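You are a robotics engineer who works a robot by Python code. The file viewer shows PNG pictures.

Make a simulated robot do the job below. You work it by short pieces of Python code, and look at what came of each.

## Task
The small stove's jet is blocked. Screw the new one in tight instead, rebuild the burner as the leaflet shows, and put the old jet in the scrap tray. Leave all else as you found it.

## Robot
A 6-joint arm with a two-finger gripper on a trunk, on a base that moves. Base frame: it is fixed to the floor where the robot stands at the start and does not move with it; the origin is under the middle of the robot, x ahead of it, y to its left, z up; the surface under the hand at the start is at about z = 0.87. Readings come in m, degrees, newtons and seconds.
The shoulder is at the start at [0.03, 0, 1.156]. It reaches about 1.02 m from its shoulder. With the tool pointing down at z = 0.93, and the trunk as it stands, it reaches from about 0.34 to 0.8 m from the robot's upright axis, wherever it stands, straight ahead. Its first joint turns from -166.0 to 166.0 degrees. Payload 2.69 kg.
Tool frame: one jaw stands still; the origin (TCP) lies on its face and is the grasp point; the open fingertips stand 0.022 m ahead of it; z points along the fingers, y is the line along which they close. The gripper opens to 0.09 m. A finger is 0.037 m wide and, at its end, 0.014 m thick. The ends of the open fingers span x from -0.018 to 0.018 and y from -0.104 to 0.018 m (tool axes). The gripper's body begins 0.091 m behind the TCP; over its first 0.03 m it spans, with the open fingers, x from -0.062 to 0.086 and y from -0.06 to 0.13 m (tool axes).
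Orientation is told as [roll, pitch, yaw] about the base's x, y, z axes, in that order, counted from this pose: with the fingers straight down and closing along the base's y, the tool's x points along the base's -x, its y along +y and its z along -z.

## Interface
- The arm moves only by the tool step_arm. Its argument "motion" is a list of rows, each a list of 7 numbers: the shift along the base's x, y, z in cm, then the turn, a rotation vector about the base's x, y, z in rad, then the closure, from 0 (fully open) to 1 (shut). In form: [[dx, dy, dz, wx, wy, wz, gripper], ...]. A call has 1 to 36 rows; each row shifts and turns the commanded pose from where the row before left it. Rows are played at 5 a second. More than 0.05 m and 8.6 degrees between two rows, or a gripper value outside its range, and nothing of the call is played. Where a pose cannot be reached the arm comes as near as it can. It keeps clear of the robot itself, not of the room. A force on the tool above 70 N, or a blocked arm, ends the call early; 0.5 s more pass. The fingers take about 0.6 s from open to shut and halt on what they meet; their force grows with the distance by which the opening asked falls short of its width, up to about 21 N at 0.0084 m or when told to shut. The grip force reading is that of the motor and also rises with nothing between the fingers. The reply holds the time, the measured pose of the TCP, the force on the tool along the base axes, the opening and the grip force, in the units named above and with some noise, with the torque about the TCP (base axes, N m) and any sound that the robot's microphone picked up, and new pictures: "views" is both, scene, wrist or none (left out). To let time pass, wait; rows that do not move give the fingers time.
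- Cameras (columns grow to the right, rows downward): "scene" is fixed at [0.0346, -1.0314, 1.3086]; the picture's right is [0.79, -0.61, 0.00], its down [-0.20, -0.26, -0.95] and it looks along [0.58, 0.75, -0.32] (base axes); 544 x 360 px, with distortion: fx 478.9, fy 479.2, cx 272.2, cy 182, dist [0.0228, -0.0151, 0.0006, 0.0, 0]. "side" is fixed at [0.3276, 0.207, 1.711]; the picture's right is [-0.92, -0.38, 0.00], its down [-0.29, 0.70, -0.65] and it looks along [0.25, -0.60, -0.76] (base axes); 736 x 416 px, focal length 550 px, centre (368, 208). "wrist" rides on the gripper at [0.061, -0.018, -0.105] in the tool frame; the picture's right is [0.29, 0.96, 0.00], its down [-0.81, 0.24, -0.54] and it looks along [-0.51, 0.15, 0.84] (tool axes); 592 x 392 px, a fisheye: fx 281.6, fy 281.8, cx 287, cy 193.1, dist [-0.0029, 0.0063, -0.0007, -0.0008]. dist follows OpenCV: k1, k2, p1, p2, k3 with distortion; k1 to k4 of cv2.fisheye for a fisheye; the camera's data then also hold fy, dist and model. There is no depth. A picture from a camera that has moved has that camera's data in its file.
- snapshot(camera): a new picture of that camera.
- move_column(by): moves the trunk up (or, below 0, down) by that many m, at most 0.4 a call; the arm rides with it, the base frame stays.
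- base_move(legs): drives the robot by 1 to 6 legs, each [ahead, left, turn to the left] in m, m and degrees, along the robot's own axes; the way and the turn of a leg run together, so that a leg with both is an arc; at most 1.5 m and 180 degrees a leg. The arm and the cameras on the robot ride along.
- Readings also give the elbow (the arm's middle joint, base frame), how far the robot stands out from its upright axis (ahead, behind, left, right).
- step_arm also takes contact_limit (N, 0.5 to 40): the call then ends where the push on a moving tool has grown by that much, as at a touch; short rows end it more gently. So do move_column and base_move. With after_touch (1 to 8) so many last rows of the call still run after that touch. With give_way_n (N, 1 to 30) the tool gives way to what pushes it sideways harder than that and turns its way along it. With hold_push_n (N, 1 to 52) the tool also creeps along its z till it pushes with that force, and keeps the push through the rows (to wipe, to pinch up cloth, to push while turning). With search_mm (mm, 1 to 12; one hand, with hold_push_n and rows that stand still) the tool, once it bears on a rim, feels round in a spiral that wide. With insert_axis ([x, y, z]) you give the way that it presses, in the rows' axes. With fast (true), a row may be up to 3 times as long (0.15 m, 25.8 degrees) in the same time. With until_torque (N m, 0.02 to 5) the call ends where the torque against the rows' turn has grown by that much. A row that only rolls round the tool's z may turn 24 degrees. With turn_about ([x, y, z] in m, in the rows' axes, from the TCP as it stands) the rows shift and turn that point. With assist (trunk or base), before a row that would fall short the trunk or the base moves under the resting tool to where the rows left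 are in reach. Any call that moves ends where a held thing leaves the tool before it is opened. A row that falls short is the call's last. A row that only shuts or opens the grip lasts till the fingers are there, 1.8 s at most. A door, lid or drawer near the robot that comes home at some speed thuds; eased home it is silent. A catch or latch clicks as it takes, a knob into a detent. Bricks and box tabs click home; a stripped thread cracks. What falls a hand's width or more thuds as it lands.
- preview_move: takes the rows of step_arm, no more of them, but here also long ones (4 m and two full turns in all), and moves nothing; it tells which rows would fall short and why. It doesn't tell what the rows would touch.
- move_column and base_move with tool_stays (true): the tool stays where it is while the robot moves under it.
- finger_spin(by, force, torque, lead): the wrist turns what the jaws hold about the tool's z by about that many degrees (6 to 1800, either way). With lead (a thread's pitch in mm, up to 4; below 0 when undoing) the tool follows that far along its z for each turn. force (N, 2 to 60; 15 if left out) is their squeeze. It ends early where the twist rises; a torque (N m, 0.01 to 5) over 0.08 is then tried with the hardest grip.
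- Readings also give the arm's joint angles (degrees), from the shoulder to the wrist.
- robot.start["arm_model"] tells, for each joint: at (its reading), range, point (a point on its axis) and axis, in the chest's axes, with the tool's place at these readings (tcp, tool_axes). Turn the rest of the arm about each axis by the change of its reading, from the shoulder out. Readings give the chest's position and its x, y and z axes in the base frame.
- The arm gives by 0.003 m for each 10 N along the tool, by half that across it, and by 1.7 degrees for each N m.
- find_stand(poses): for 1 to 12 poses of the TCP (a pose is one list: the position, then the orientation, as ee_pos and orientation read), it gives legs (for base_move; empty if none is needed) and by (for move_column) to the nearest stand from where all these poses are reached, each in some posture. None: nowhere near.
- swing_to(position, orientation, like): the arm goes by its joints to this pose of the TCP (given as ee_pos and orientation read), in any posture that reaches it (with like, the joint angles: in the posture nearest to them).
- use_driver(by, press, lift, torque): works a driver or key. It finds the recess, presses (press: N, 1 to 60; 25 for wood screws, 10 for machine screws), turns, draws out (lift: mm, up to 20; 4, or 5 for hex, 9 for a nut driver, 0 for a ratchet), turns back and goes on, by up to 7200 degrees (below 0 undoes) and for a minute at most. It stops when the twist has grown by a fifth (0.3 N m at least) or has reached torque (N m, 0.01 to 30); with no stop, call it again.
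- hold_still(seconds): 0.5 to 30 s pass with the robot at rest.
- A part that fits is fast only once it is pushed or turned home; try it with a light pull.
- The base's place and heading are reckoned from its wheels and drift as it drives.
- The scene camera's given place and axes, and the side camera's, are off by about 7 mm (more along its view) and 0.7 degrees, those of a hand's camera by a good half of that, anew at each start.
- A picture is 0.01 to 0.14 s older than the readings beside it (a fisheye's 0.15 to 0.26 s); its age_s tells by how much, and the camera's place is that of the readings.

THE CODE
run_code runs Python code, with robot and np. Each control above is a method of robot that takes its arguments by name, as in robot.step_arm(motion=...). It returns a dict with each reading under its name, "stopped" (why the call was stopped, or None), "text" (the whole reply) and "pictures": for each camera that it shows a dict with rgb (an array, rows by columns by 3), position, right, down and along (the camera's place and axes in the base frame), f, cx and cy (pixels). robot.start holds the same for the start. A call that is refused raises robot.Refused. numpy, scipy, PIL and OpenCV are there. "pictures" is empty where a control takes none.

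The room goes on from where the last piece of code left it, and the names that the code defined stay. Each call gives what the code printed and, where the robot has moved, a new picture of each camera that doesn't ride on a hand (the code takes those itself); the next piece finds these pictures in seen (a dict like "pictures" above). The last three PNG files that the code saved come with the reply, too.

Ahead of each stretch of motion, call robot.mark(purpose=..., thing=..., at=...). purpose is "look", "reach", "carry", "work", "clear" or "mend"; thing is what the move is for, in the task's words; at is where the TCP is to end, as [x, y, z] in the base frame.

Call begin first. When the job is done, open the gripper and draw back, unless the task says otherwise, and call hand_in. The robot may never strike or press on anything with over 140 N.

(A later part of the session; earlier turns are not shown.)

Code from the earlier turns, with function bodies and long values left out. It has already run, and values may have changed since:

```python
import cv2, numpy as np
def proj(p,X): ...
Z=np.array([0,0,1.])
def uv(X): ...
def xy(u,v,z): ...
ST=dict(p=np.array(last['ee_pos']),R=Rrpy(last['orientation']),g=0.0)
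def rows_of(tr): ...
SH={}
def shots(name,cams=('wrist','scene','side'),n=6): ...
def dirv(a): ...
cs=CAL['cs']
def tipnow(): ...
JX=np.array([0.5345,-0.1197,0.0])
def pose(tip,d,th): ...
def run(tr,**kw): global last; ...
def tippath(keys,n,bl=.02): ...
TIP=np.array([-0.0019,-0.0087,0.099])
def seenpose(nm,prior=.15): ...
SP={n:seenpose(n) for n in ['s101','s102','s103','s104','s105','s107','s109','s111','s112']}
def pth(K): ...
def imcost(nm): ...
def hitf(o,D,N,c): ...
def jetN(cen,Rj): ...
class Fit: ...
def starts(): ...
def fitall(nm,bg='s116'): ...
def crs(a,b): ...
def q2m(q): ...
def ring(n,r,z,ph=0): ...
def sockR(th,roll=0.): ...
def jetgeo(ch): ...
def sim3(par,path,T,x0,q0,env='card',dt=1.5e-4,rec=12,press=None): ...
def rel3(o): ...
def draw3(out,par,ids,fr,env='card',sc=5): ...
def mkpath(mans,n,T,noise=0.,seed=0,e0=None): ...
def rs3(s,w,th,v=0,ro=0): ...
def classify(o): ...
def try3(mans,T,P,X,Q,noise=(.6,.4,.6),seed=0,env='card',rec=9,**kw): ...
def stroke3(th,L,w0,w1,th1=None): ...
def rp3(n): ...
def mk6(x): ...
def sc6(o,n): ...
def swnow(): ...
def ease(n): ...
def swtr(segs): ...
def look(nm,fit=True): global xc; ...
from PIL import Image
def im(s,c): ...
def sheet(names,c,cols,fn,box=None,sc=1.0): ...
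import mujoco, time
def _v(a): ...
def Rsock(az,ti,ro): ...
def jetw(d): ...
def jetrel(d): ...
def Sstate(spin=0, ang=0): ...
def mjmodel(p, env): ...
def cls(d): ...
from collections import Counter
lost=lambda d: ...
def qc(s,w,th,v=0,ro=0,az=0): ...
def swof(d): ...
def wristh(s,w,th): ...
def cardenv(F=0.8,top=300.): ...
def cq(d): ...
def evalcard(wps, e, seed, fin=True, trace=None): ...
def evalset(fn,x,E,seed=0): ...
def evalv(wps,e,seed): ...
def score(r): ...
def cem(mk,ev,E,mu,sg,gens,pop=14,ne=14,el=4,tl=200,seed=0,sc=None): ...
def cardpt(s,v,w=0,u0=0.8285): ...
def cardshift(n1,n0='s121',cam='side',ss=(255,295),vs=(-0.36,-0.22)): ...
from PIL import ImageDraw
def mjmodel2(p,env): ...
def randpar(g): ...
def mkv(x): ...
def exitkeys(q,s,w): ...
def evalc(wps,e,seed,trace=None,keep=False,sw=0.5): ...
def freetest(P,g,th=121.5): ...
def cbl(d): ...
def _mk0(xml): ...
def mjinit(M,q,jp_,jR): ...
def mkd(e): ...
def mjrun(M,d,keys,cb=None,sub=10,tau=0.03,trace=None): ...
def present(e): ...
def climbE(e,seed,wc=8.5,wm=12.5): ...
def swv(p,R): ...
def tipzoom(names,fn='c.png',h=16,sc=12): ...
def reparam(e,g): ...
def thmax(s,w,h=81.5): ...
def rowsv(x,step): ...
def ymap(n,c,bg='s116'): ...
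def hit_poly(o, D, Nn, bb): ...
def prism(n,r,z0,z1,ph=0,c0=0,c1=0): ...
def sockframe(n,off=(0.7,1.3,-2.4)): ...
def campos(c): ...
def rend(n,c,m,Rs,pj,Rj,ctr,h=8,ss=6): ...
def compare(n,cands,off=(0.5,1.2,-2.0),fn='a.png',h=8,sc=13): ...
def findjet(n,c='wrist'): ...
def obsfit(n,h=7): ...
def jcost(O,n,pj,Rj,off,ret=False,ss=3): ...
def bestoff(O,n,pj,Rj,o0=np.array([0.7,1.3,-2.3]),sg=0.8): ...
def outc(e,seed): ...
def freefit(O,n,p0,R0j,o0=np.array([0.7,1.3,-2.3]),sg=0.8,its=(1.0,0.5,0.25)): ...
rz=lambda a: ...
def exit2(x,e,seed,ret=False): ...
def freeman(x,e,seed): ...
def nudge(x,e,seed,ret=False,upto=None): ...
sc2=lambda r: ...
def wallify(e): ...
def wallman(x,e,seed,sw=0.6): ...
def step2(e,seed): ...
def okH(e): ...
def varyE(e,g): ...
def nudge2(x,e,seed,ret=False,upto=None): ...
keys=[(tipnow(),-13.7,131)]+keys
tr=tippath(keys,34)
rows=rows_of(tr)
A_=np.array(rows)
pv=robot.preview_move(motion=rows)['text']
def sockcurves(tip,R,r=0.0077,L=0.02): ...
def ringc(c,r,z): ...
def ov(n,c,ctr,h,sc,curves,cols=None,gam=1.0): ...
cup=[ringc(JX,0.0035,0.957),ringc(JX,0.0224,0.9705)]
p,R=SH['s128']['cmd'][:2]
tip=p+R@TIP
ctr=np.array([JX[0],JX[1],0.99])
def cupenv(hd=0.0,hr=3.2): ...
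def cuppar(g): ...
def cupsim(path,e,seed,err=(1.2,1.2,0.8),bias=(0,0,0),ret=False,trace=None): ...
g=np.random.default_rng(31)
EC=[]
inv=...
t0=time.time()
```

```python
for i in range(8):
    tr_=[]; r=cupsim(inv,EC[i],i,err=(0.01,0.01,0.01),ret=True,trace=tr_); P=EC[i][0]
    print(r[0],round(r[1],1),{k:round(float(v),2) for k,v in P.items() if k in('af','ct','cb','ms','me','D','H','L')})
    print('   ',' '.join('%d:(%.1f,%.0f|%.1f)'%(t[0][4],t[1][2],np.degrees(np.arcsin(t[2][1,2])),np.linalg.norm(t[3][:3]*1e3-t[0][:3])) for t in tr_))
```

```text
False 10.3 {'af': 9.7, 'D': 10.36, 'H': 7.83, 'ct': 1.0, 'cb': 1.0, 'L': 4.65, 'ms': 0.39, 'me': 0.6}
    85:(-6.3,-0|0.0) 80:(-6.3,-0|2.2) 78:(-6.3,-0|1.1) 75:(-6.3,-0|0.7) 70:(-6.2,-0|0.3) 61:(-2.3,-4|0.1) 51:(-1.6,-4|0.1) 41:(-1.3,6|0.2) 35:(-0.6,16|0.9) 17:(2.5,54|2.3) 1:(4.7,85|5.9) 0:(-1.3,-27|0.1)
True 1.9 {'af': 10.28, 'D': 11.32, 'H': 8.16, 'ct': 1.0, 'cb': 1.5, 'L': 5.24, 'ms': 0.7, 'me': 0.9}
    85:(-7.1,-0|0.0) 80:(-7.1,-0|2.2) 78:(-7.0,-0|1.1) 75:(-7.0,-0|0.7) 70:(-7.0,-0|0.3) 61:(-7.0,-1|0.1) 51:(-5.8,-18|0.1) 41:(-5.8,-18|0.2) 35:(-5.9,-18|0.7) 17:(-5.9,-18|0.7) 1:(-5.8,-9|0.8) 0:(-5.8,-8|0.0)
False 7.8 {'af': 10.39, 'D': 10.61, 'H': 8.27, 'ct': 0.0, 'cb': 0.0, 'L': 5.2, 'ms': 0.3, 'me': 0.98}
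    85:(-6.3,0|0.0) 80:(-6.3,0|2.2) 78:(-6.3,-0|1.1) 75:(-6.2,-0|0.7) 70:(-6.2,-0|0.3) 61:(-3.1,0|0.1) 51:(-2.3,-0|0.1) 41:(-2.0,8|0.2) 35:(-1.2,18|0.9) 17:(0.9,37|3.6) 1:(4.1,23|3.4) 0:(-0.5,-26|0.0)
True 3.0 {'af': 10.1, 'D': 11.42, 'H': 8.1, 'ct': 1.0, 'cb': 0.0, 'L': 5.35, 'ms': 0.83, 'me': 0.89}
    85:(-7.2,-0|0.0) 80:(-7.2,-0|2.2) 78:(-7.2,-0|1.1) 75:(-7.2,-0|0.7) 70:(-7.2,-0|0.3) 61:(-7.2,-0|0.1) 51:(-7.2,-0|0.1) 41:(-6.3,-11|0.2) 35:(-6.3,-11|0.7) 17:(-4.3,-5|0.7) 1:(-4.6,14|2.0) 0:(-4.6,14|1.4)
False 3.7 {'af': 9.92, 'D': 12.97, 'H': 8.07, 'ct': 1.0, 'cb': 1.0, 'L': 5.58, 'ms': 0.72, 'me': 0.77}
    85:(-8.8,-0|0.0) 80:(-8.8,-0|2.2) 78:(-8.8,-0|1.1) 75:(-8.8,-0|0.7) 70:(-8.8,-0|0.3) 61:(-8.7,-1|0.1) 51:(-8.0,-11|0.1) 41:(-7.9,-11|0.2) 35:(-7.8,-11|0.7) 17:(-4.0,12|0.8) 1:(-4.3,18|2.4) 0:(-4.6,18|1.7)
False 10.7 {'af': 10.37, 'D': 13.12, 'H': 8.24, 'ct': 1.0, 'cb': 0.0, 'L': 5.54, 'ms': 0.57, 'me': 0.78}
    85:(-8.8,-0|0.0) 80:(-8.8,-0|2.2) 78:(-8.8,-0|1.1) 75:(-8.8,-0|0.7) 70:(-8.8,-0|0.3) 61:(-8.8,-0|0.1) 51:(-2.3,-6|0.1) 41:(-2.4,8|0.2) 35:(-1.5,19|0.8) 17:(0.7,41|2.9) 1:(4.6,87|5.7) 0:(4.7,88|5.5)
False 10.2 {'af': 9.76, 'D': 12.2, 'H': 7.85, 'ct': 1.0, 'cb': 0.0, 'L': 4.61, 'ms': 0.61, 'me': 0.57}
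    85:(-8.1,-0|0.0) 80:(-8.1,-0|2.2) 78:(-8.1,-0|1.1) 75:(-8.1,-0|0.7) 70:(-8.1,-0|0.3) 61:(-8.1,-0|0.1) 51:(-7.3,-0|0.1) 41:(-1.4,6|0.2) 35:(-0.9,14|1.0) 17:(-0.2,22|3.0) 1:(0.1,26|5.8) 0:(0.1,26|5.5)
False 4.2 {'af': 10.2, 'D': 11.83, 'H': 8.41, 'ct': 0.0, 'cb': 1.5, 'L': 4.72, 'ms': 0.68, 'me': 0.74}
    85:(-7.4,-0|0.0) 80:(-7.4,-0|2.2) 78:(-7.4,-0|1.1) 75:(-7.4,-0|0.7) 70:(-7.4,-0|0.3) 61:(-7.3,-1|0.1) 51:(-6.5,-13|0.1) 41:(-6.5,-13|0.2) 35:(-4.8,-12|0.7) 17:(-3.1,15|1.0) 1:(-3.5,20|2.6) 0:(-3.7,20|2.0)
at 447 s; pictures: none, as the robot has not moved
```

```python
def ovn(n,c,ctr,h,sc,gam=1.0): return ov(n,c,ctr,h,sc,[],gam=gam)
tray=xy(0.525,-0.316,0.885)
Image.fromarray(np.vstack([np.hstack([ovn(n,c,tray,36,7) for n in ('s34','s35','s36')]) for c in ('side','scene')])).save('a.png')
ctr=np.array([JX[0],JX[1],0.965])
Image.fromarray(np.vstack([np.hstack([ovn(n,'side',ctr,20,8) for n in ns]) for ns in (('s22','s26','s28','k5','k7'),('s29','k8','s30','s31','s32'))])).save('b.png')
ims=[]
for n in ('s16','s22','s29','s37'):
    ims.append(np.array(Image.fromarray(im(n,'wrist')[50:170,210:330]).resize((420,420),Image.BICUBIC)))
Image.fromarray(np.hstack(ims)).save('c.png')
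print(SH['s30']['r']['text'][:400]); print(SH['s31']['r']['text'][:300]);print(SH['s35']['r']['text'][:500])
```

```text
t: 197.6
ee_pos: [0.5286, -0.1337, 1.0559]
orientation: [15.6, -0.3, -16.2]
wrist_force: [0.1, -0.3, -1.9]
wrist_torque: [-0.02, -0.02, 0.0]
finger_gap: 0.0173
finger_force: 20.9
joint angles: [3.6, 20.9, 0.0, 113.4, 22.1, 44.0, -3.6]
elbow: [0.2118, -0.1778, 1.5231]
joints allow a turn about the tool's z of: [170.0, -160.0]
trunk travel left (down, up): [-0.225, 0.315]
robot x, y, heading: [-0.00
t: 200.3
ee_pos: [0.5292, -0.1332, 1.0609]
orientation: [16.2, 0.2, -16.2]
wrist_force: [0.0, -0.3, -0.9]
mean force: [-0.05, 0.37, -0.88]
wrist_torque: [0.01, 0.0, 0.01]
finger_gap: 0.0173
finger_force: 20.6
joint angles: [3.6, 21.0, 0.0, 112.7, 22.9, 45.0, -3.9]
elbow: [0.2112, -0.1772, 1.5222]
jo
t: 220.5
ee_pos: [0.3813, -0.4534, 0.9756]
orientation: [34.9, -0.2, -70.0]
wrist_force: [-0.1, -0.1, -1.3]
wrist_torque: [0.05, 0.02, 0.02]
finger_gap: 0.0173
finger_force: 20.9
joint angles: [56.1, 26.5, 0.0, 130.3, 70.7, 36.0, -50.2]
elbow: [0.1482, -0.3455, 1.5028]
joints allow a turn about the tool's z of: [220.0, -120.0]
trunk travel left (down, up): [-0.225, 0.315]
robot x, y, heading: [-0.0012, -0.1664, -0.3]
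stands out: [0.458, 0.27, 0.27, 0.396]
chest position: [0.0005, -0.1652, 1.1558
at 447 s; pictures: a.png, b.png, c.png
```

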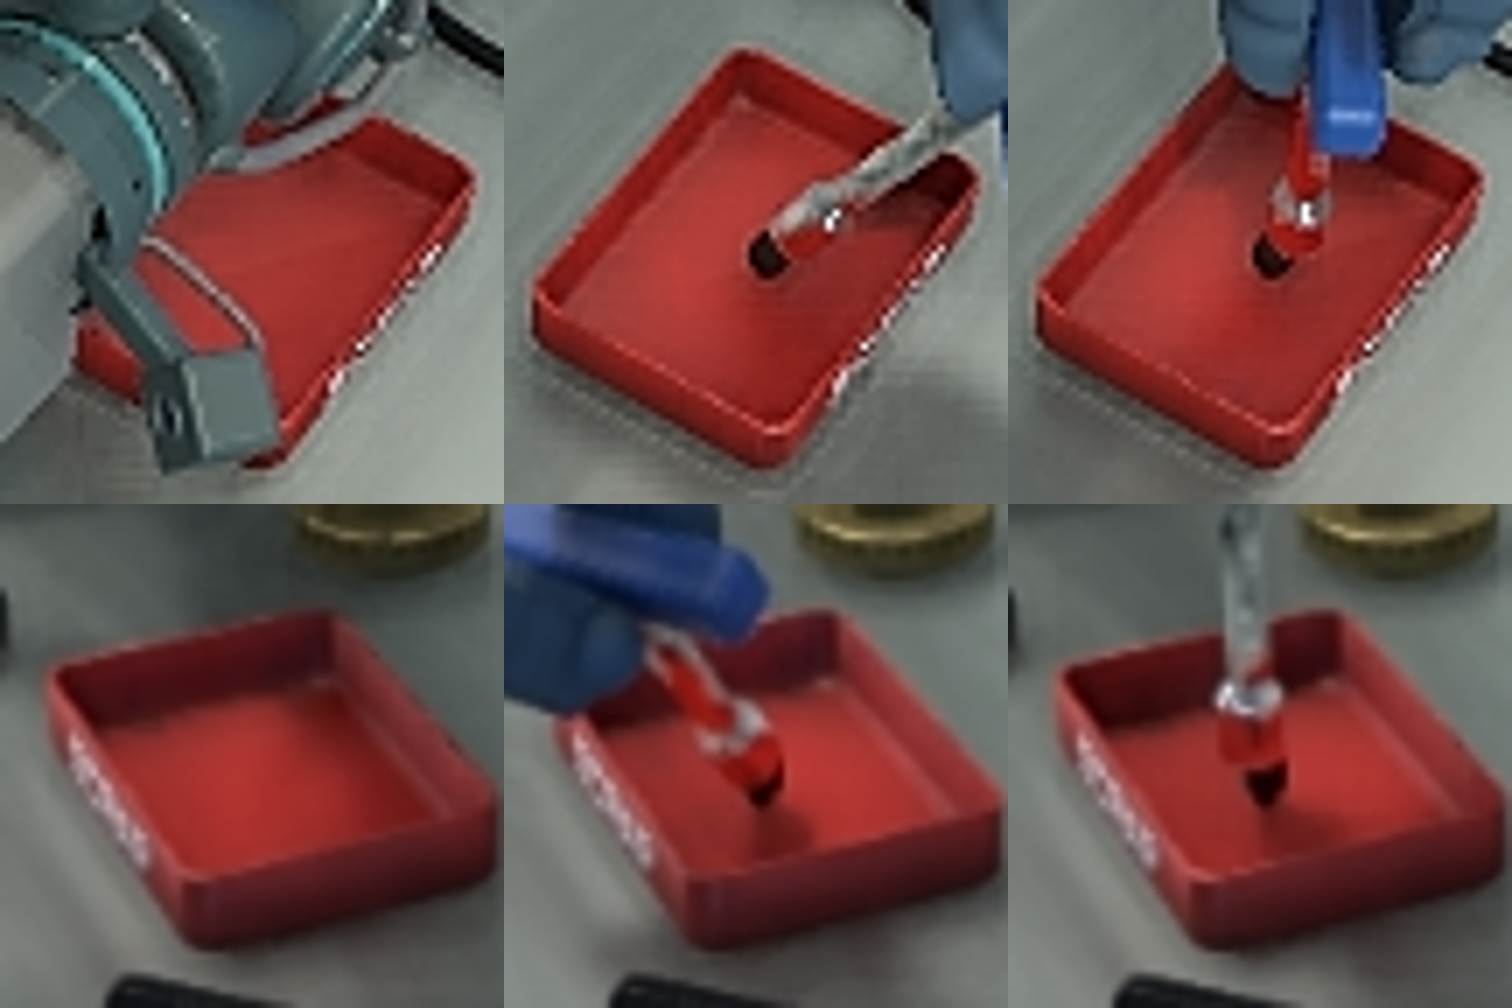

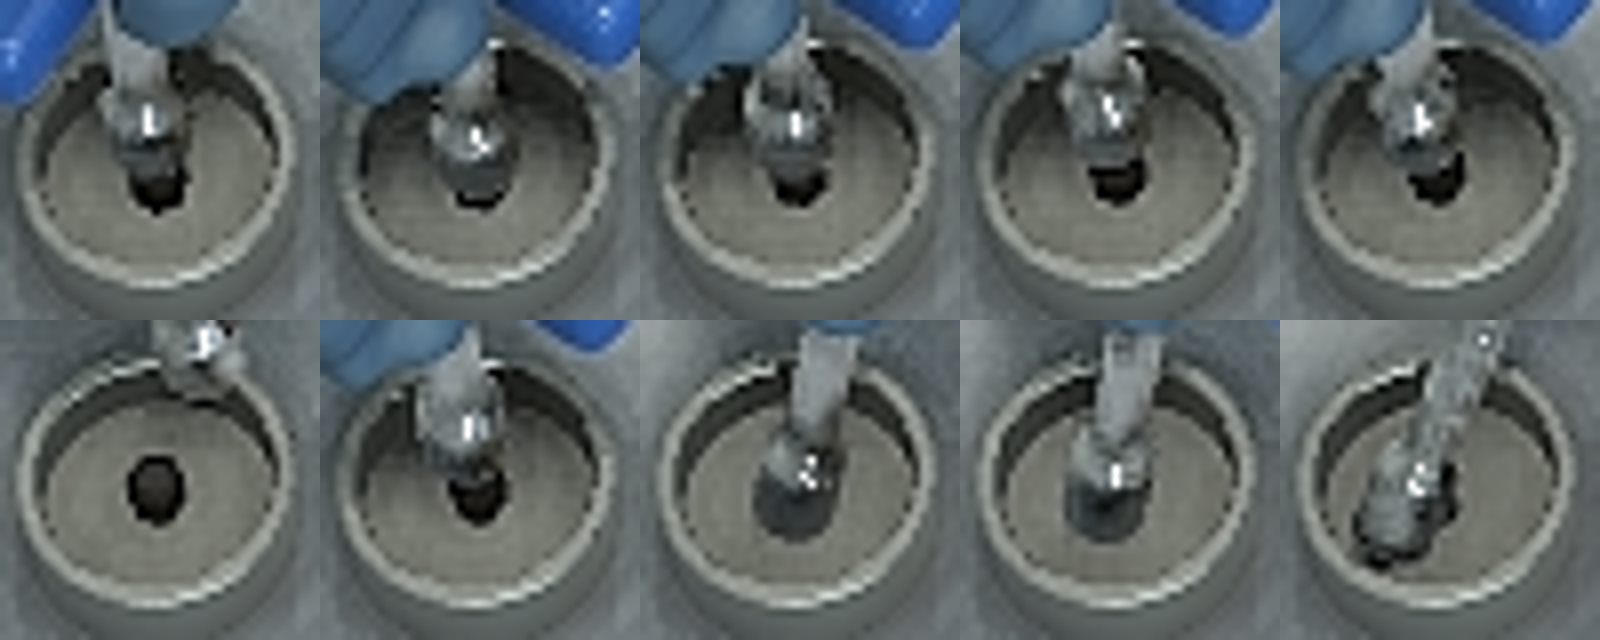

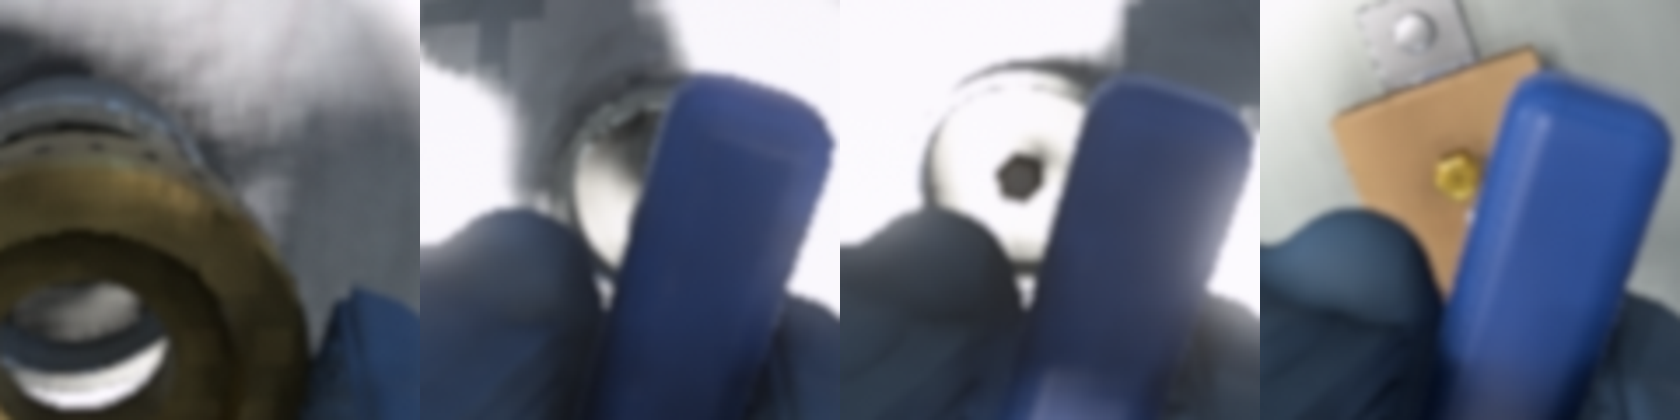

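```python
def cuppar(g):
    P=randpar(g); P['L']=g.uniform(4.2,5.3); P['rs']=g.uniform(2.45,2.8); P['D']=P['H']+P['L']-g.uniform(0.0,2.8); P['ms']=g.uniform(0.28,0.9); P['me']=g.uniform(0.3,1.0); P['af']=g.uniform(9.6,10.6); P['hd']=g.uniform(1.0,3.0); P['hr']=P['rs']+g.uniform(0.25,0.8); return P
g=np.random.default_rng(32); EC=[]
for i in range(80):
    P=cuppar(g); EC.append((P,mjmodel2(P,cupenv(P['hd'],P['hr']))))
THS=[72,64,56,48,38,26,13,0]
def mkcup(x):
    path=[(0.05,80,16,18),(0.3,77,16,13)]
    for i,th in enumerate(THS): path.append((0.3,th,x[2*i],7.8*np.sin(np.radians(th))+x[2*i+1]))
    path.append((0.2,*path[-1][1:])); return path
def evcup(path,e,seed):
    ok,F,p,a,E,(pw,Rw)=cupsim(path,e,seed,err=(0.9,0.9,0.8),ret=True)
    tilt=np.degrees(np.arccos(np.clip(-Rw[2,2],-1,1))); tipw=pw+Rw[:,2]*(e[0]['H']/2+e[0]['L'])
    inh=np.hypot(*tipw[:2])<1.2 and tipw[2]<-0.5
    return ('I' if inh and tilt<20 else 'K' if ok and tilt<12 else 'T' if tilt<25 and p[2]<1 else 'X'),F
sc3=lambda r: np.mean([{'I':1,'K':0.9,'T':0.6,'X':-1}[a]-0.04*max(0,F-3) for a,F in r])
t0=time.time()
cand={'far':[15.5,2,13,1.5,9,0.7,8,0.5,9,0.5,10.5,0.8,11.5,1.4,12.3,2.3],
      'mid':[14,2.5,8,1.5,2,0.7,1,0.5,2,0.5,3.5,0.8,4.5,1.4,5.3,2.3],
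      'hole':[13,2.5,3,2,-3,1.0,-4.5,0.5,-3.2,0.5,-2,0.8,-1,1.4,0,2.3],
      'wall':[16,2,16,1,15.8,0.5,15.5,0.3,15,0.3,14.6,0.5,14.4,1.2,14.2,2.3]}
for k,x in cand.items():
    r=evalset(evcup,mkcup(x),EC); print(k,sorted(Counter(a for a,F in r).items()),np.round(np.percentile([F for a,F in r],[50,90,100]),1),round(sc3(r),2),round(time.time()-t0))
    print('   X at ms',np.round(sorted(e[0]['ms'] for e,(a,F) in zip(EC,r) if a=='X'),2))
```

```text
far [('K', 52), ('T', 9), ('X', 19)] [ 1.6 10.7 14.2] 0.33 6
   X at ms [0.3  0.3  0.3  0.31 0.31 0.31 0.32 0.32 0.34 0.34 0.34 0.35 0.36 0.37 0.38 0.38 0.39 0.4  0.4 ]
mid [('K', 51), ('T', 8), ('X', 21)] [ 1.7 11.7 14.1] 0.27 12
   X at ms [0.3  0.3  0.3  0.31 0.31 0.31 0.32 0.32 0.34 0.34 0.34 0.35 0.36 0.37 0.38 0.38 0.39 0.4  0.4  0.42 0.42]
hole [('I', 12), ('K', 35), ('T', 13), ('X', 20)] [ 2.3 10.4 15.3] 0.33 18
   X at ms [0.3  0.3  0.3  0.31 0.31 0.31 0.32 0.32 0.34 0.34 0.34 0.35 0.36 0.37 0.38 0.38 0.39 0.4  0.4  0.42]
wall [('K', 49), ('T', 23), ('X', 8)] [ 3.9  8.5 10.4] 0.54 24
   X at ms [0.3  0.31 0.36 0.38 0.38 0.4  0.42 0.55]
at 447 s; pictures: none, as the robot has not moved
```

```python
g=np.random.default_rng(33); EC=[]
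for i in range(70):
    P=cuppar(g); P['ms']=g.uniform(0.45,0.9); EC.append((P,mjmodel2(P,cupenv(P['hd'],P['hr']))))
def cup2(man,e,seed,err=(0.7,0.7,0.7),trace=None):
    x,tail=man; g=np.random.default_rng(seed); P,M=e; E=g.normal(size=3)*err
    K=[(T,[s+E[0],E[1],z+E[2],0,th,0]) for T,th,s,z in mkcup(x)[:-1]]+[(T,[s+E[0]+g.normal()*0.2,v+E[1]+g.normal()*0.2,z+E[2],0,0,ro]) for T,s,v,z,ro in tail]
    q0=K[0][1]; Rs=Rsock(*q0[3:]); d=mjinit(M,q0,np.array(q0[:3])+Rs@np.array([0,-0.2,-P['D']+P['H']/2+0.1]),Rs); Fm=[0]
    def cb(d): Fm[0]=max(Fm[0],np.linalg.norm(d.qpos[:3]-d.act[:3])*1800); return False
    mjrun(M,d,K+[(0.25,K[-1][1])],cb=cb,trace=trace); pw,Rw=jetw(d); p,R=jetrel(d)
    tilt=np.degrees(np.arccos(np.clip(-Rw[2,2],-1,1))); tipw=pw+Rw[:,2]*(P['H']/2+P['L']); inh=np.hypot(*tipw[:2])<1.2 and tipw[2]<-0.6
    return ('I' if inh and tilt<12 else 'i' if inh else 'K' if tilt<12 and p[2]<1 else 'T' if tilt<25 and p[2]<1 else 'X'),Fm[0]
def circ(r0,r1,n,z,T=0.12,ro=(0,0),m=8):
    return [(T,(r0+(r1-r0)*i/(n*m))*np.cos(2*np.pi*i/m),(r0+(r1-r0)*i/(n*m))*np.sin(2*np.pi*i/m),z,ro[0]+(ro[1]-ro[0])*i/(n*m)) for i in range(1,n*m+1)]
t0=time.time()
mid=[14,2.5,8,1.5,2,0.9,1,0.7,2,0.7,3.5,1.0,4.5,1.8,5.3,3.0]; hole=[13,2.5,3,2,-3,1.2,-4.5,0.7,-3.2,0.7,-2,1.0,-1,1.8,0,3.0]
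tests={'mid drag':(mid,[(0.7,-3,0,3,0),(0.3,0,0,3,0)]),
 'mid drag+spin':(mid,[(0.7,-3,0,3,0),(0.3,0,0,3,0),(1.2,0,0,3,180)]),
 'mid dragspin':(mid,[(1.0,-2.5,0,3,120),(0.5,0,0,3,180)]),
 'hole':(hole,[(0.2,0,0,3,0)]),
 'hole spin':(hole,[(1.2,0,0,3,180)]),
 'hole circ2':(hole,circ(2,2,1,3)+[(0.2,0,0,3,0)]),
 'hole circ3':(hole,circ(3,3,1,3)+[(0.2,0,0,3,0)]),
 'hole spiral':(hole,circ(3.5,1,2,3,ro=(0,180))+[(0.2,0,0,3,180)]),
 'mid drag spiral':(mid,[(0.7,-3,0,3,0)]+[(T,-a,-b,z,ro) for T,a,b,z,ro in circ(3,1.5,1,3,ro=(0,180),T=0.2)]+[(0.2,0,0,3,180)])}
for k,m_ in tests.items():
    r=evalset(cup2,m_,EC); print(k,sorted(Counter(a for a,F in r).items()),np.round(np.percentile([F for a,F in r],[50,90,100]),1),round(time.time()-t0))
```

```text
mid drag [('I', 44), ('K', 22), ('T', 2), ('X', 1), ('i', 1)] [ 1.9  5.  14.8] 10
mid drag+spin [('I', 48), ('K', 20), ('T', 2)] [ 1.9  5.  14.8] 21
mid dragspin [('I', 49), ('K', 12), ('T', 8), ('i', 1)] [ 1.9  4.7 14.5] 30
hole [('I', 14), ('K', 40), ('T', 16)] [2.3 2.4 9.6] 36
hole spin [('I', 35), ('K', 32), ('T', 2), ('i', 1)] [2.3 2.4 9.6] 45
hole circ2 [('I', 50), ('K', 19), ('T', 1)] [2.3 3.3 9.6] 52
hole circ3 [('I', 45), ('K', 17), ('T', 7), ('i', 1)] [2.7 4.4 9.6] 61
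hole spiral [('I', 65), ('K', 3), ('T', 1), ('i', 1)] [2.3 4.2 9.6] 71
mid drag spiral [('I', 56), ('K', 12), ('T', 2)] [ 2.4  5.  14.8] 82
at 447 s; pictures: none, as the robot has not moved
```

```python
TIP2=TIP+np.array([1.0,1.3,-2.5])*1e-3
EB=np.array([-4.2,3.6,1.0])*1e-3
AZ=74.2; DA=dirv(AZ); DL=dirv(AZ+90); FL=0.957
print(np.round(DA,3), np.round(pose(np.zeros(3),AZ,93)[1]-SH['s128']['cmd'][1],4).max())
def cpose(th,s,z,lat=0.0):
    R=pose(np.zeros(3),AZ,th)[1]; M_=np.array([JX[0],JX[1],FL])+(DA*s+DL*lat+Z*z)*1e-3
    return (M_-EB-R@TIP2,R,1.0)
def cnow():
    p,R=ST['p'],ST['R'] if isinstance(ST,dict) else (None,None)
    return p,R
print(type(ST), list(ST.keys()) if isinstance(ST,dict) else len(ST))
def ctrue(p,R):
    M_=(p+EB+R@TIP2-np.array([JX[0],JX[1],FL]))*1e3; return np.round([np.degrees(np.arccos(-R[2,2])),M_@DA,M_[2],M_@DL],1)
print(ctrue(*SH['s128']['cmd'][:2]))
P_=[(92.3,13.4,64,4.3),(90.5,13.6,55,2.8),(88,14,45,1.2),(85,14.6,35,0.2),(82.5,15.2,27,0),(80,15.5,20,0),(78,15.5,15.5,0)]
tr=[cpose(*k) for k in P_]; print(np.round(rows_of(tr),3)); print(robot.preview_move(motion=rows_of(tr))['text'])
```

```text
[0.272 0.962 0.   ] 0.0
<class 'dict'> ['p', 'R', 'g']
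[93.  11.8 67.2  6. ]
[[ 0.211  0.115 -0.199 -0.012  0.003 -0.     1.   ]
 [ 0.154 -0.006 -0.596 -0.03   0.009  0.     1.   ]
 [ 0.175  0.031 -0.579 -0.042  0.012 -0.     1.   ]
 [ 0.131  0.097 -0.498 -0.05   0.014  0.     1.   ]
 [ 0.057  0.127 -0.385 -0.042  0.012 -0.     1.   ]
 [ 0.034  0.121 -0.289 -0.042  0.012  0.     1.   ]
 [ 0.024  0.086 -0.124 -0.034  0.01  -0.     1.   ]]
every row is in reach
at 447 s; pictures: scene, side
```

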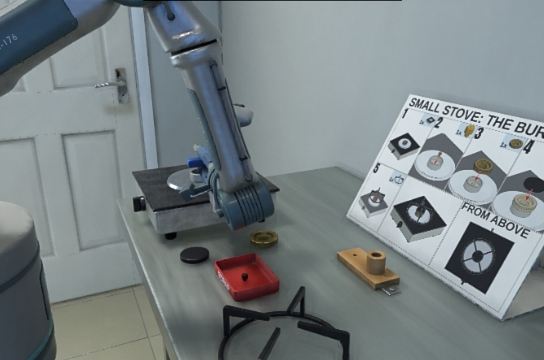

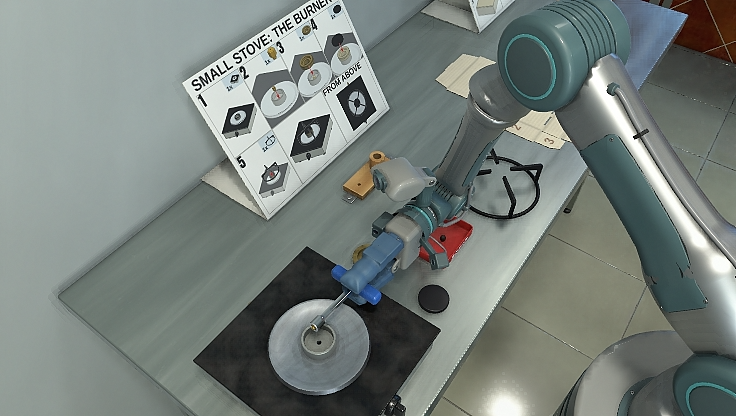

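```python
robot.mark(purpose='carry',thing='new jet',at=[float(x) for x in tr[-1][0]])
r=run(tr,contact_limit=4); shots('s129')
def cupov(n,fn='a.png',h=26,sc=14,dE=np.zeros(3),L=0.018):
    p,R=SH[n]['cmd'][:2]; tip=p+EB+dE+R@TIP2; ctr=np.array([JX[0],JX[1],0.968])
    a=np.hstack([ov(n,c,ctr,h,sc,sockcurves(tip,R,L=L)+cup,['red']*3+['lime']*2) for c in ('side','scene')])
    b=np.hstack([ov(n,c,ctr,h,sc,[]) for c in ('side','scene')])
    Image.fromarray(a).save(fn); Image.fromarray(b).save('b.png')
print(ctrue(*SH['s129']['cmd'][:2])); cupov('s129')
try: SP['s129']=seenpose('s129')
except Exception as e: print(e)
```

```text
t 449.2 pos [0.5154, -0.1964, 0.9996] ori [77.8, 0.1, -15.9] F [-0.1, 0.5, -0.1] T [-0.02, 0.02, 0.01] gap 0.0171 gf 21.1 J [31.0, 48.9, 0.0, 112.2, 71.5, 83.2, -71.8] stop None
   > joints allow a turn about the tool's z of: [240.0, -100.0]
   cmd [ 0.5168 -0.1975  0.9988] [ 78.    0.  -15.8] err mm [-1.3724  1.0851  0.7982]
[78.  15.5 15.5 -0. ]
s129 n [12, 18] seen-cmd uvz [-2.6  2.1  2.3] rms 0.20
at 449 s; pictures: scene, side, a.png, b.png
```

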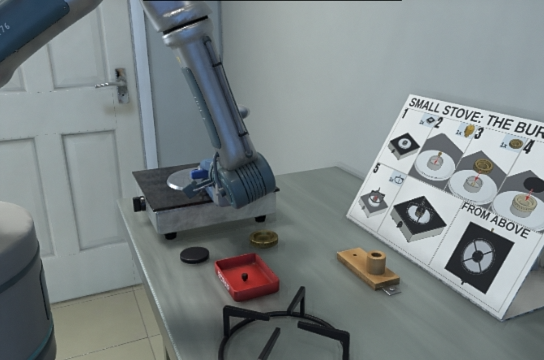

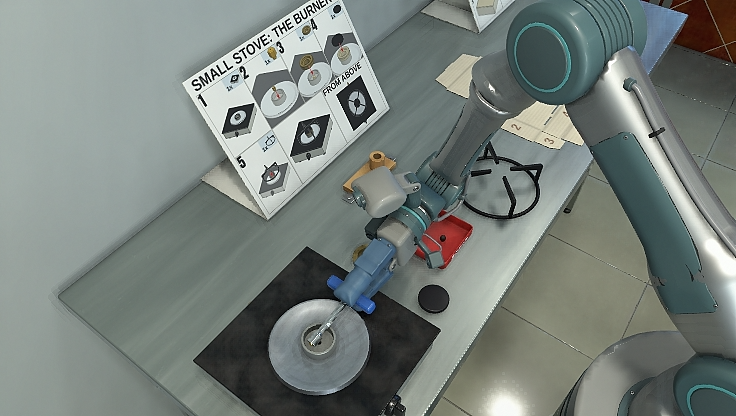

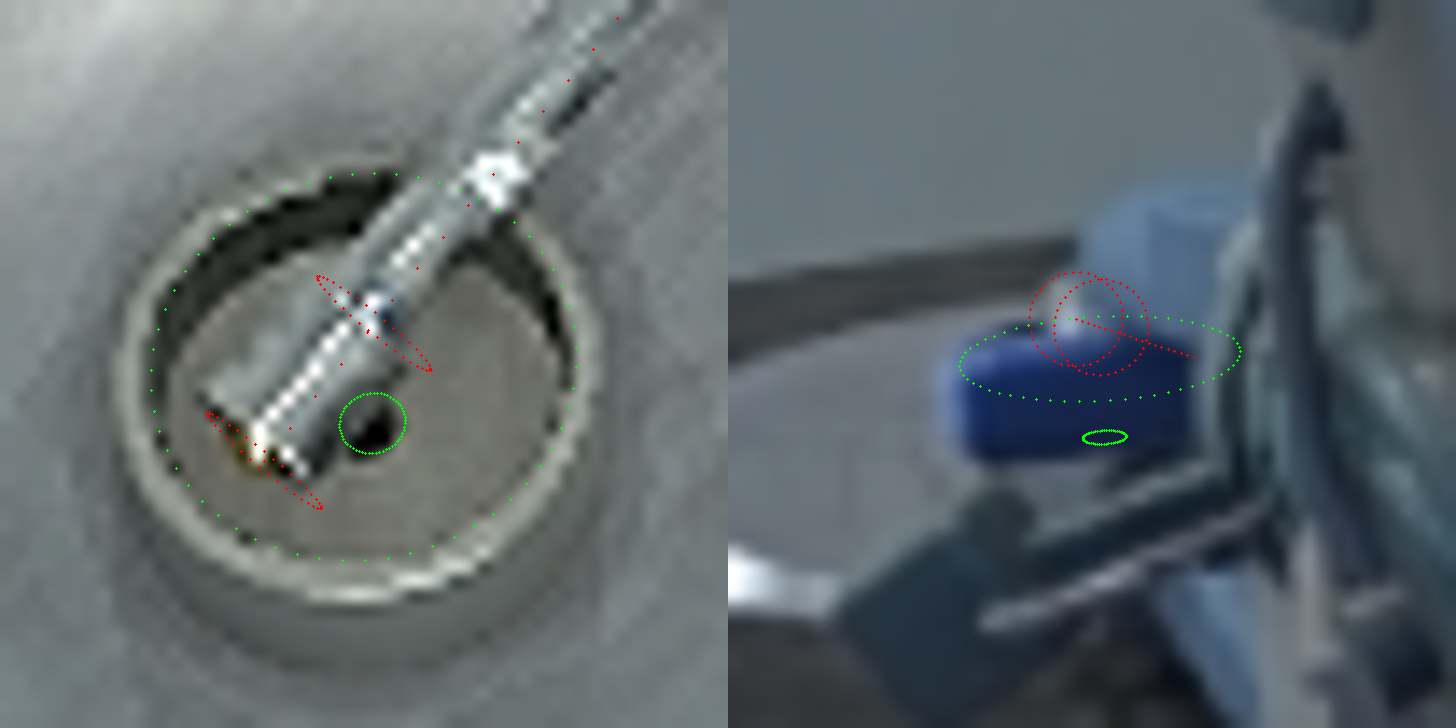

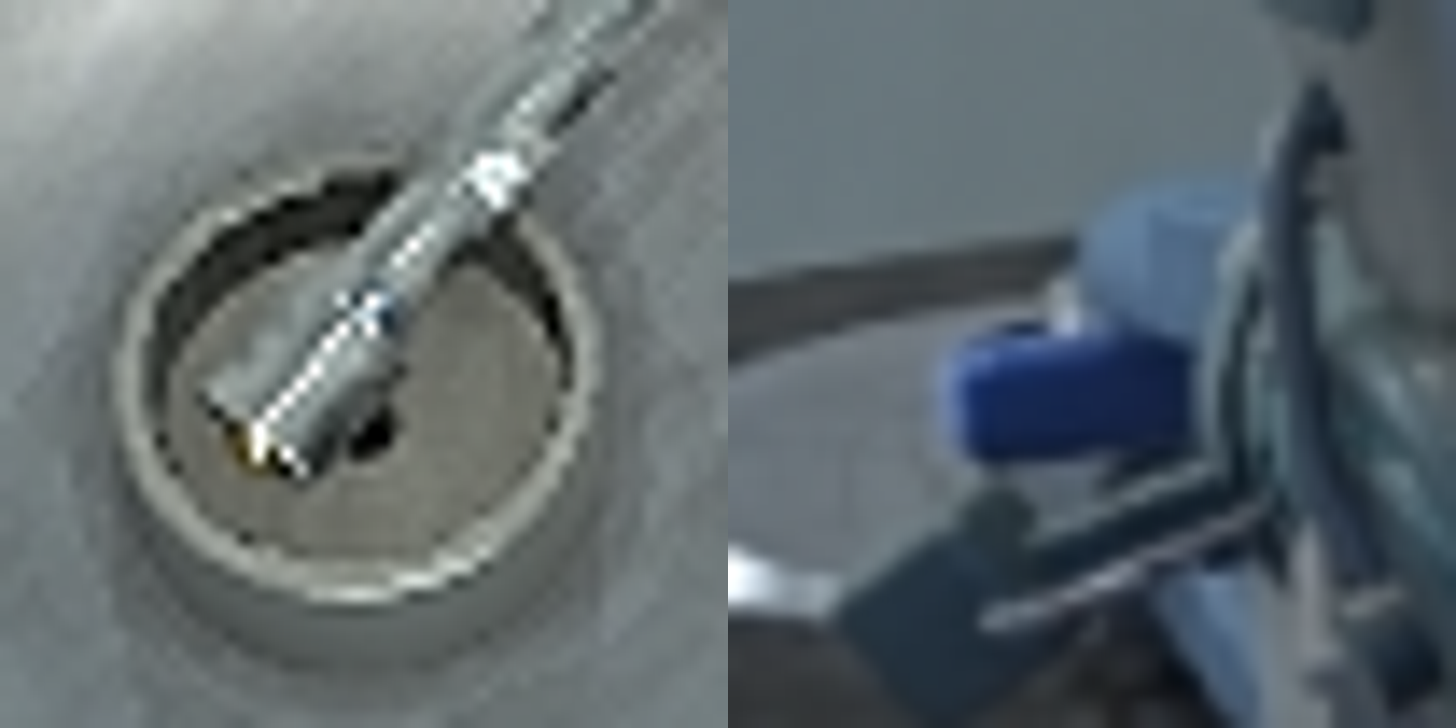

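```python
EB=np.array([-3.2,1.4,1.8])*1e-3
print(ctrue(ST['p'],ST['R']))
P_=[(76.5,14.2,14.3,-1.0),(73.5,15,11.8,-0.3),(69.5,15.3,10,0),(66,15.2,9.2,0),(64,15,8.9,0)]
tr=[cpose(*k) for k in P_]; pv=robot.preview_move(motion=rows_of(tr))['text']; print(pv)
robot.mark(purpose='carry',thing='new jet',at=[float(x) for x in tr[-1][0]])
r=run(tr,contact_limit=3); shots('s130'); print(ctrue(*SH['s130']['cmd'][:2])); cupov('s130')
try: SP['s130']=seenpose('s130')
except Exception as e: print(e)
```

```text
[78.  13.7 16.3 -1.6]
every row is in reach
t 450.7 pos [0.516, -0.1855, 1.0117] ori [64.2, 0.2, -15.8] F [-1.2, 0.2, 1.5] T [0.15, 0.0, 0.06] gap 0.0171 gf 20.6 J [27.7, 40.0, 0.0, 115.5, 68.2, 71.5, -64.7] stop None
   > joints allow a turn about the tool's z of: [230.0, -100.0]
   cmd [ 0.5182 -0.1868  1.0131] [ 64.    0.  -15.8] err mm [-2.1856  1.2569 -1.3539]
[64.  15.   8.9  0. ]
s130 n [3, 23] seen-cmd uvz [-2.   2.2  0.5] rms 0.17
at 451 s; pictures: scene, side, a.png, b.png
```

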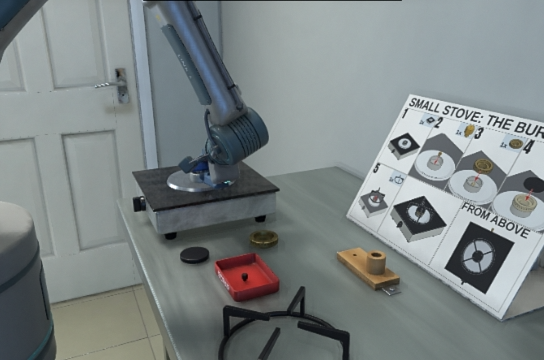

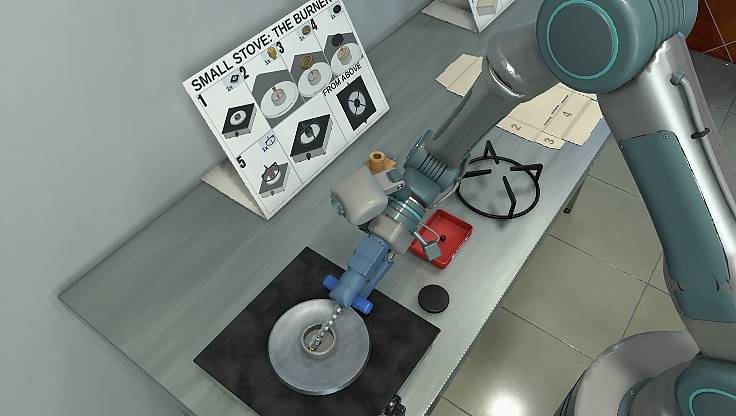

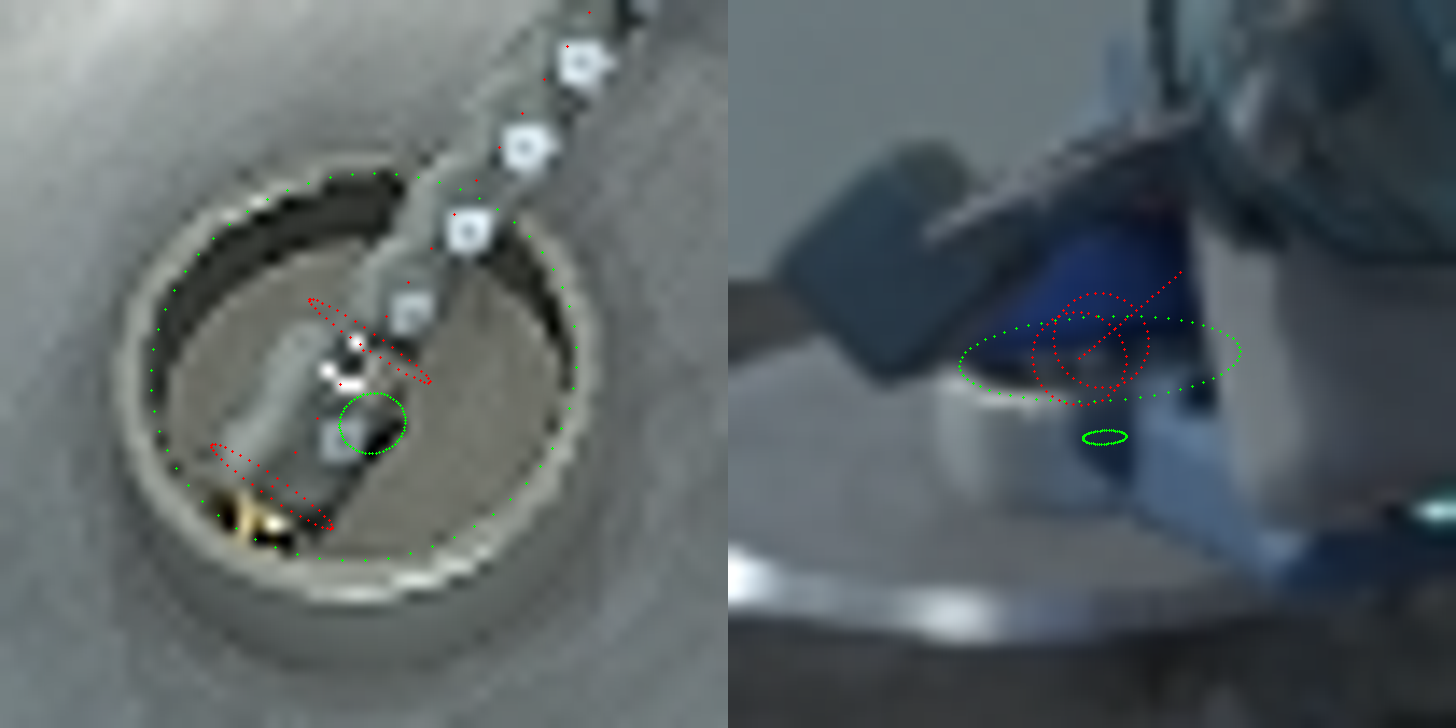

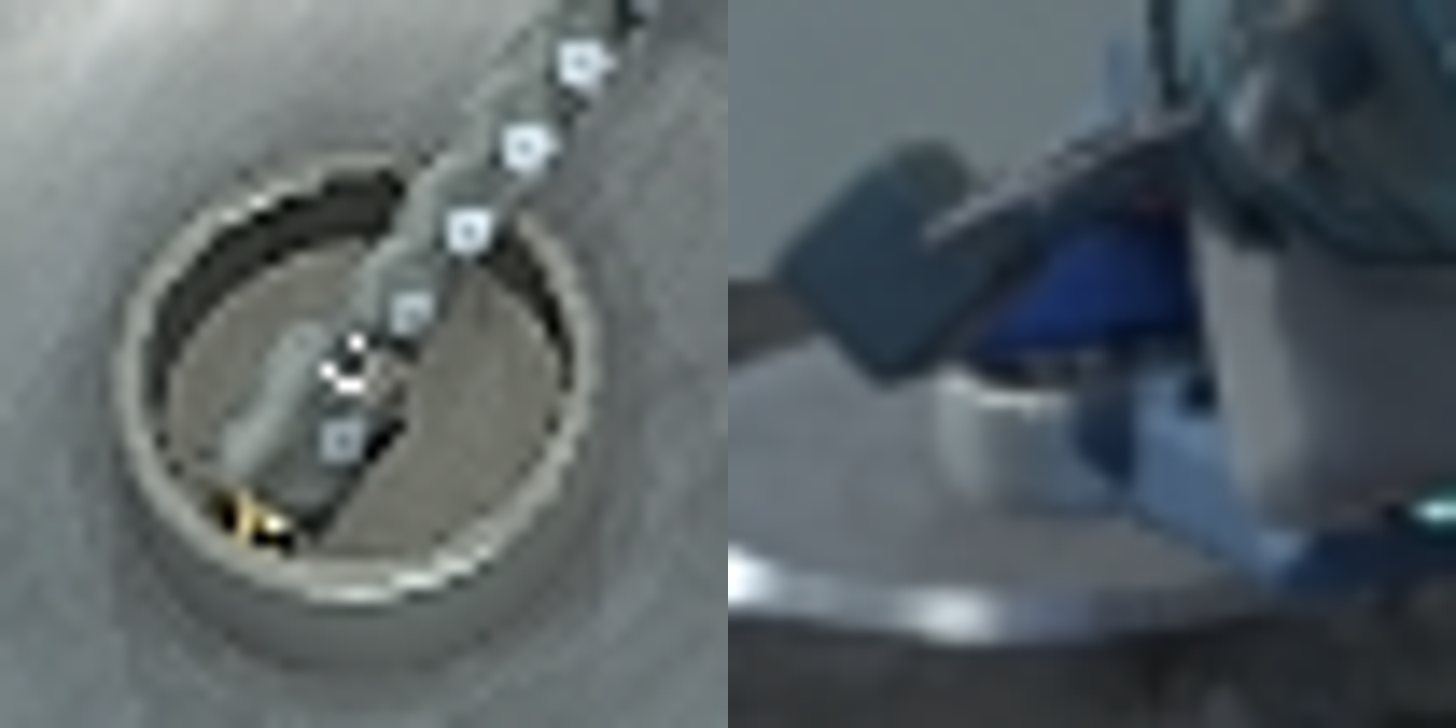

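```python
g=np.random.default_rng(34); ED=[]
while len(ED)<70:
    P=cuppar(g); P['ms']=g.uniform(0.12,0.45); P['me']=max(P['ms'],g.uniform(0.2,1.0)); P['D']=P['H']+P['L']-g.uniform(0.5,2.8); M=mjmodel2(P,cupenv(P['hd'],P['hr']))
    E=g.normal(size=2)*0.7; q0=[16.5+E[0],E[1],7.4,0,66,0]; Rs=Rsock(0,66,0)
    d=mjinit(M,q0,np.array(q0[:3])+Rs@np.array([0,-0.2,-P['D']+P['H']/2+0.5]),Rs); q1=[15.3+E[0],E[1],P['ro']*np.sin(np.radians(64))-0.6,0,64,0]
    mjrun(M,d,[(0.2,q1),(0.5,q1)]); p,R=jetrel(d)
    if p[2]>-4 and R[2,2]>0.93: ED.append((P,M,d.qpos.copy(),d.ctrl.copy()))
print(np.round(np.percentile([jetrel(mkd(e))[0][2] for e in ED],[5,50,95]),1))
TH2=[56,48,39,29,19,9,0]
def right(x,e,seed,tail=[],ret=False,err=(0.6,0.5,0.7),trace=None):
    g=np.random.default_rng(seed); P,M=e[:2]; d=mkd(e); q=cq(d); E=g.normal(size=3)*err; ds=q[0]-15.3; K=[]
    for i,th in enumerate(TH2):
        f=min(1,(i+1)/2); K.append((0.3,[x[2*i]+ds+E[0]*f,q[1]+E[1]*f,7.7*np.sin(np.radians(th))+x[2*i+1]+(q[2]-(7.7*0.8988-0.6))+E[2]*f+g.normal()*0.2,0,th,0]))
    E2=g.normal(size=3)*(0.5,0.5,0.4)
    K+=[(T,[s+E2[0]+g.normal()*0.2,v+E2[1]+g.normal()*0.2,z+E2[2],0,0,ro]) for T,s,v,z,ro in tail]
    Fm=[0]
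    def cb(d): Fm[0]=max(Fm[0],np.linalg.norm(d.qpos[:3]-d.act[:3])*1800); return False
    mjrun(M,d,K+[(0.25,K[-1][1])],cb=cb,trace=trace); pw,Rw=jetw(d); p,R=jetrel(d)
    tilt=np.degrees(np.arccos(np.clip(-Rw[2,2],-1,1))); tipw=pw+Rw[:,2]*(P['H']/2+P['L']); inh=np.hypot(*tipw[:2])<1.2 and tipw[2]<-0.6
    c=('I' if inh and tilt<12 else 'i' if inh else 'K' if tilt<12 and p[2]<0 else 'T' if tilt<27 and p[2]<-1.5 else 'X')
    return (c,Fm[0],(P,M,d.qpos.copy(),d.ctrl.copy())) if ret else (c,Fm[0])
sc4=lambda r: np.mean([{'I':1,'i':0.9,'K':1,'T':0.8,'X':-2}[a]-0.05*max(0,F-3) for a,F in r])
t0=time.time()
for x in ([15.5,-0.5,15.5,-0.5,15.2,-0.5,14.6,-0.3,14,0,13.7,0.8,13.5,2.2],[16,-0.5,16.3,-0.5,15.8,-0.5,15,-0.3,14.4,0,14,0.8,14,2.2],[14,-0.5,13,-0.5,12.5,-0.5,12.5,-0.3,12.5,0,12.7,0.8,13,2.2],[15.5,0.5,15.5,0.5,15.2,0.5,14.6,0.7,14,1,13.7,1.5,13.5,2.8]):
    r=evalset(right,x,ED); print(sorted(Counter(a for a,F in r).items()),np.round(np.percentile([F for a,F in r],[50,90,100]),1),round(sc4(r),2),round(time.time()-t0))
mu_r,sg_r=cem(lambda x:x,right,ED,[15.5,-0.3,15,-0.3,14.5,-0.3,14,-0.1,13.5,0.3,13.3,1,13.3,2.4],[1,0.4]*7,12,pop=12,ne=18,tl=160,seed=9,sc=sc4)
r=evalset(right,mu_r,ED,seed=5); print(sorted(Counter(a for a,F in r).items()),np.round(np.percentile([F for a,F in r],[50,90,100]),1),round(sc4(r),2))
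```

```text
[-3.7 -2.5 -0.8]
[('K', 42), ('T', 15), ('X', 13)] [ 5.6  9.8 13.4] 0.25 28
[('K', 40), ('T', 20), ('X', 10)] [ 4.9  8.2 11.3] 0.4 45
[('K', 19), ('T', 1), ('X', 50)] [ 9.6 13.1 16. ] -1.49 57
[('K', 31), ('T', 19), ('X', 20)] [ 5.5  9.7 12.5] -0.05 69
0 -0.05 -0.15 0.48 [16.  -0.4 15.8 -0.7 15.  -0.5 13.8  0.1 13.7  0.2 13.8  0.7 12.9  2.6] 44
1 -0.0 0.06 0.31 [15.5 -0.2 15.4 -0.6 15.8 -0.7 13.4  0.2 14.4  0.2 14.2  0.5 12.5  2.5] 86
2 0.35 0.37 0.52 [15.5  0.  16.3 -0.7 16.7 -0.5 12.6  0.3 13.8  0.  13.9  0.5 14.1  2.6] 129
3 0.84 0.63 0.87 [16.1  0.3 16.1 -0.7 16.8 -0.6 12.3  0.3 13.7 -0.1 14.9  0.5 13.3  2.5] 170
[('K', 39), ('T', 28), ('X', 3)] [ 3.7  6.4 11.7] 0.73
at 451 s; pictures: none, as the robot has not moved
```

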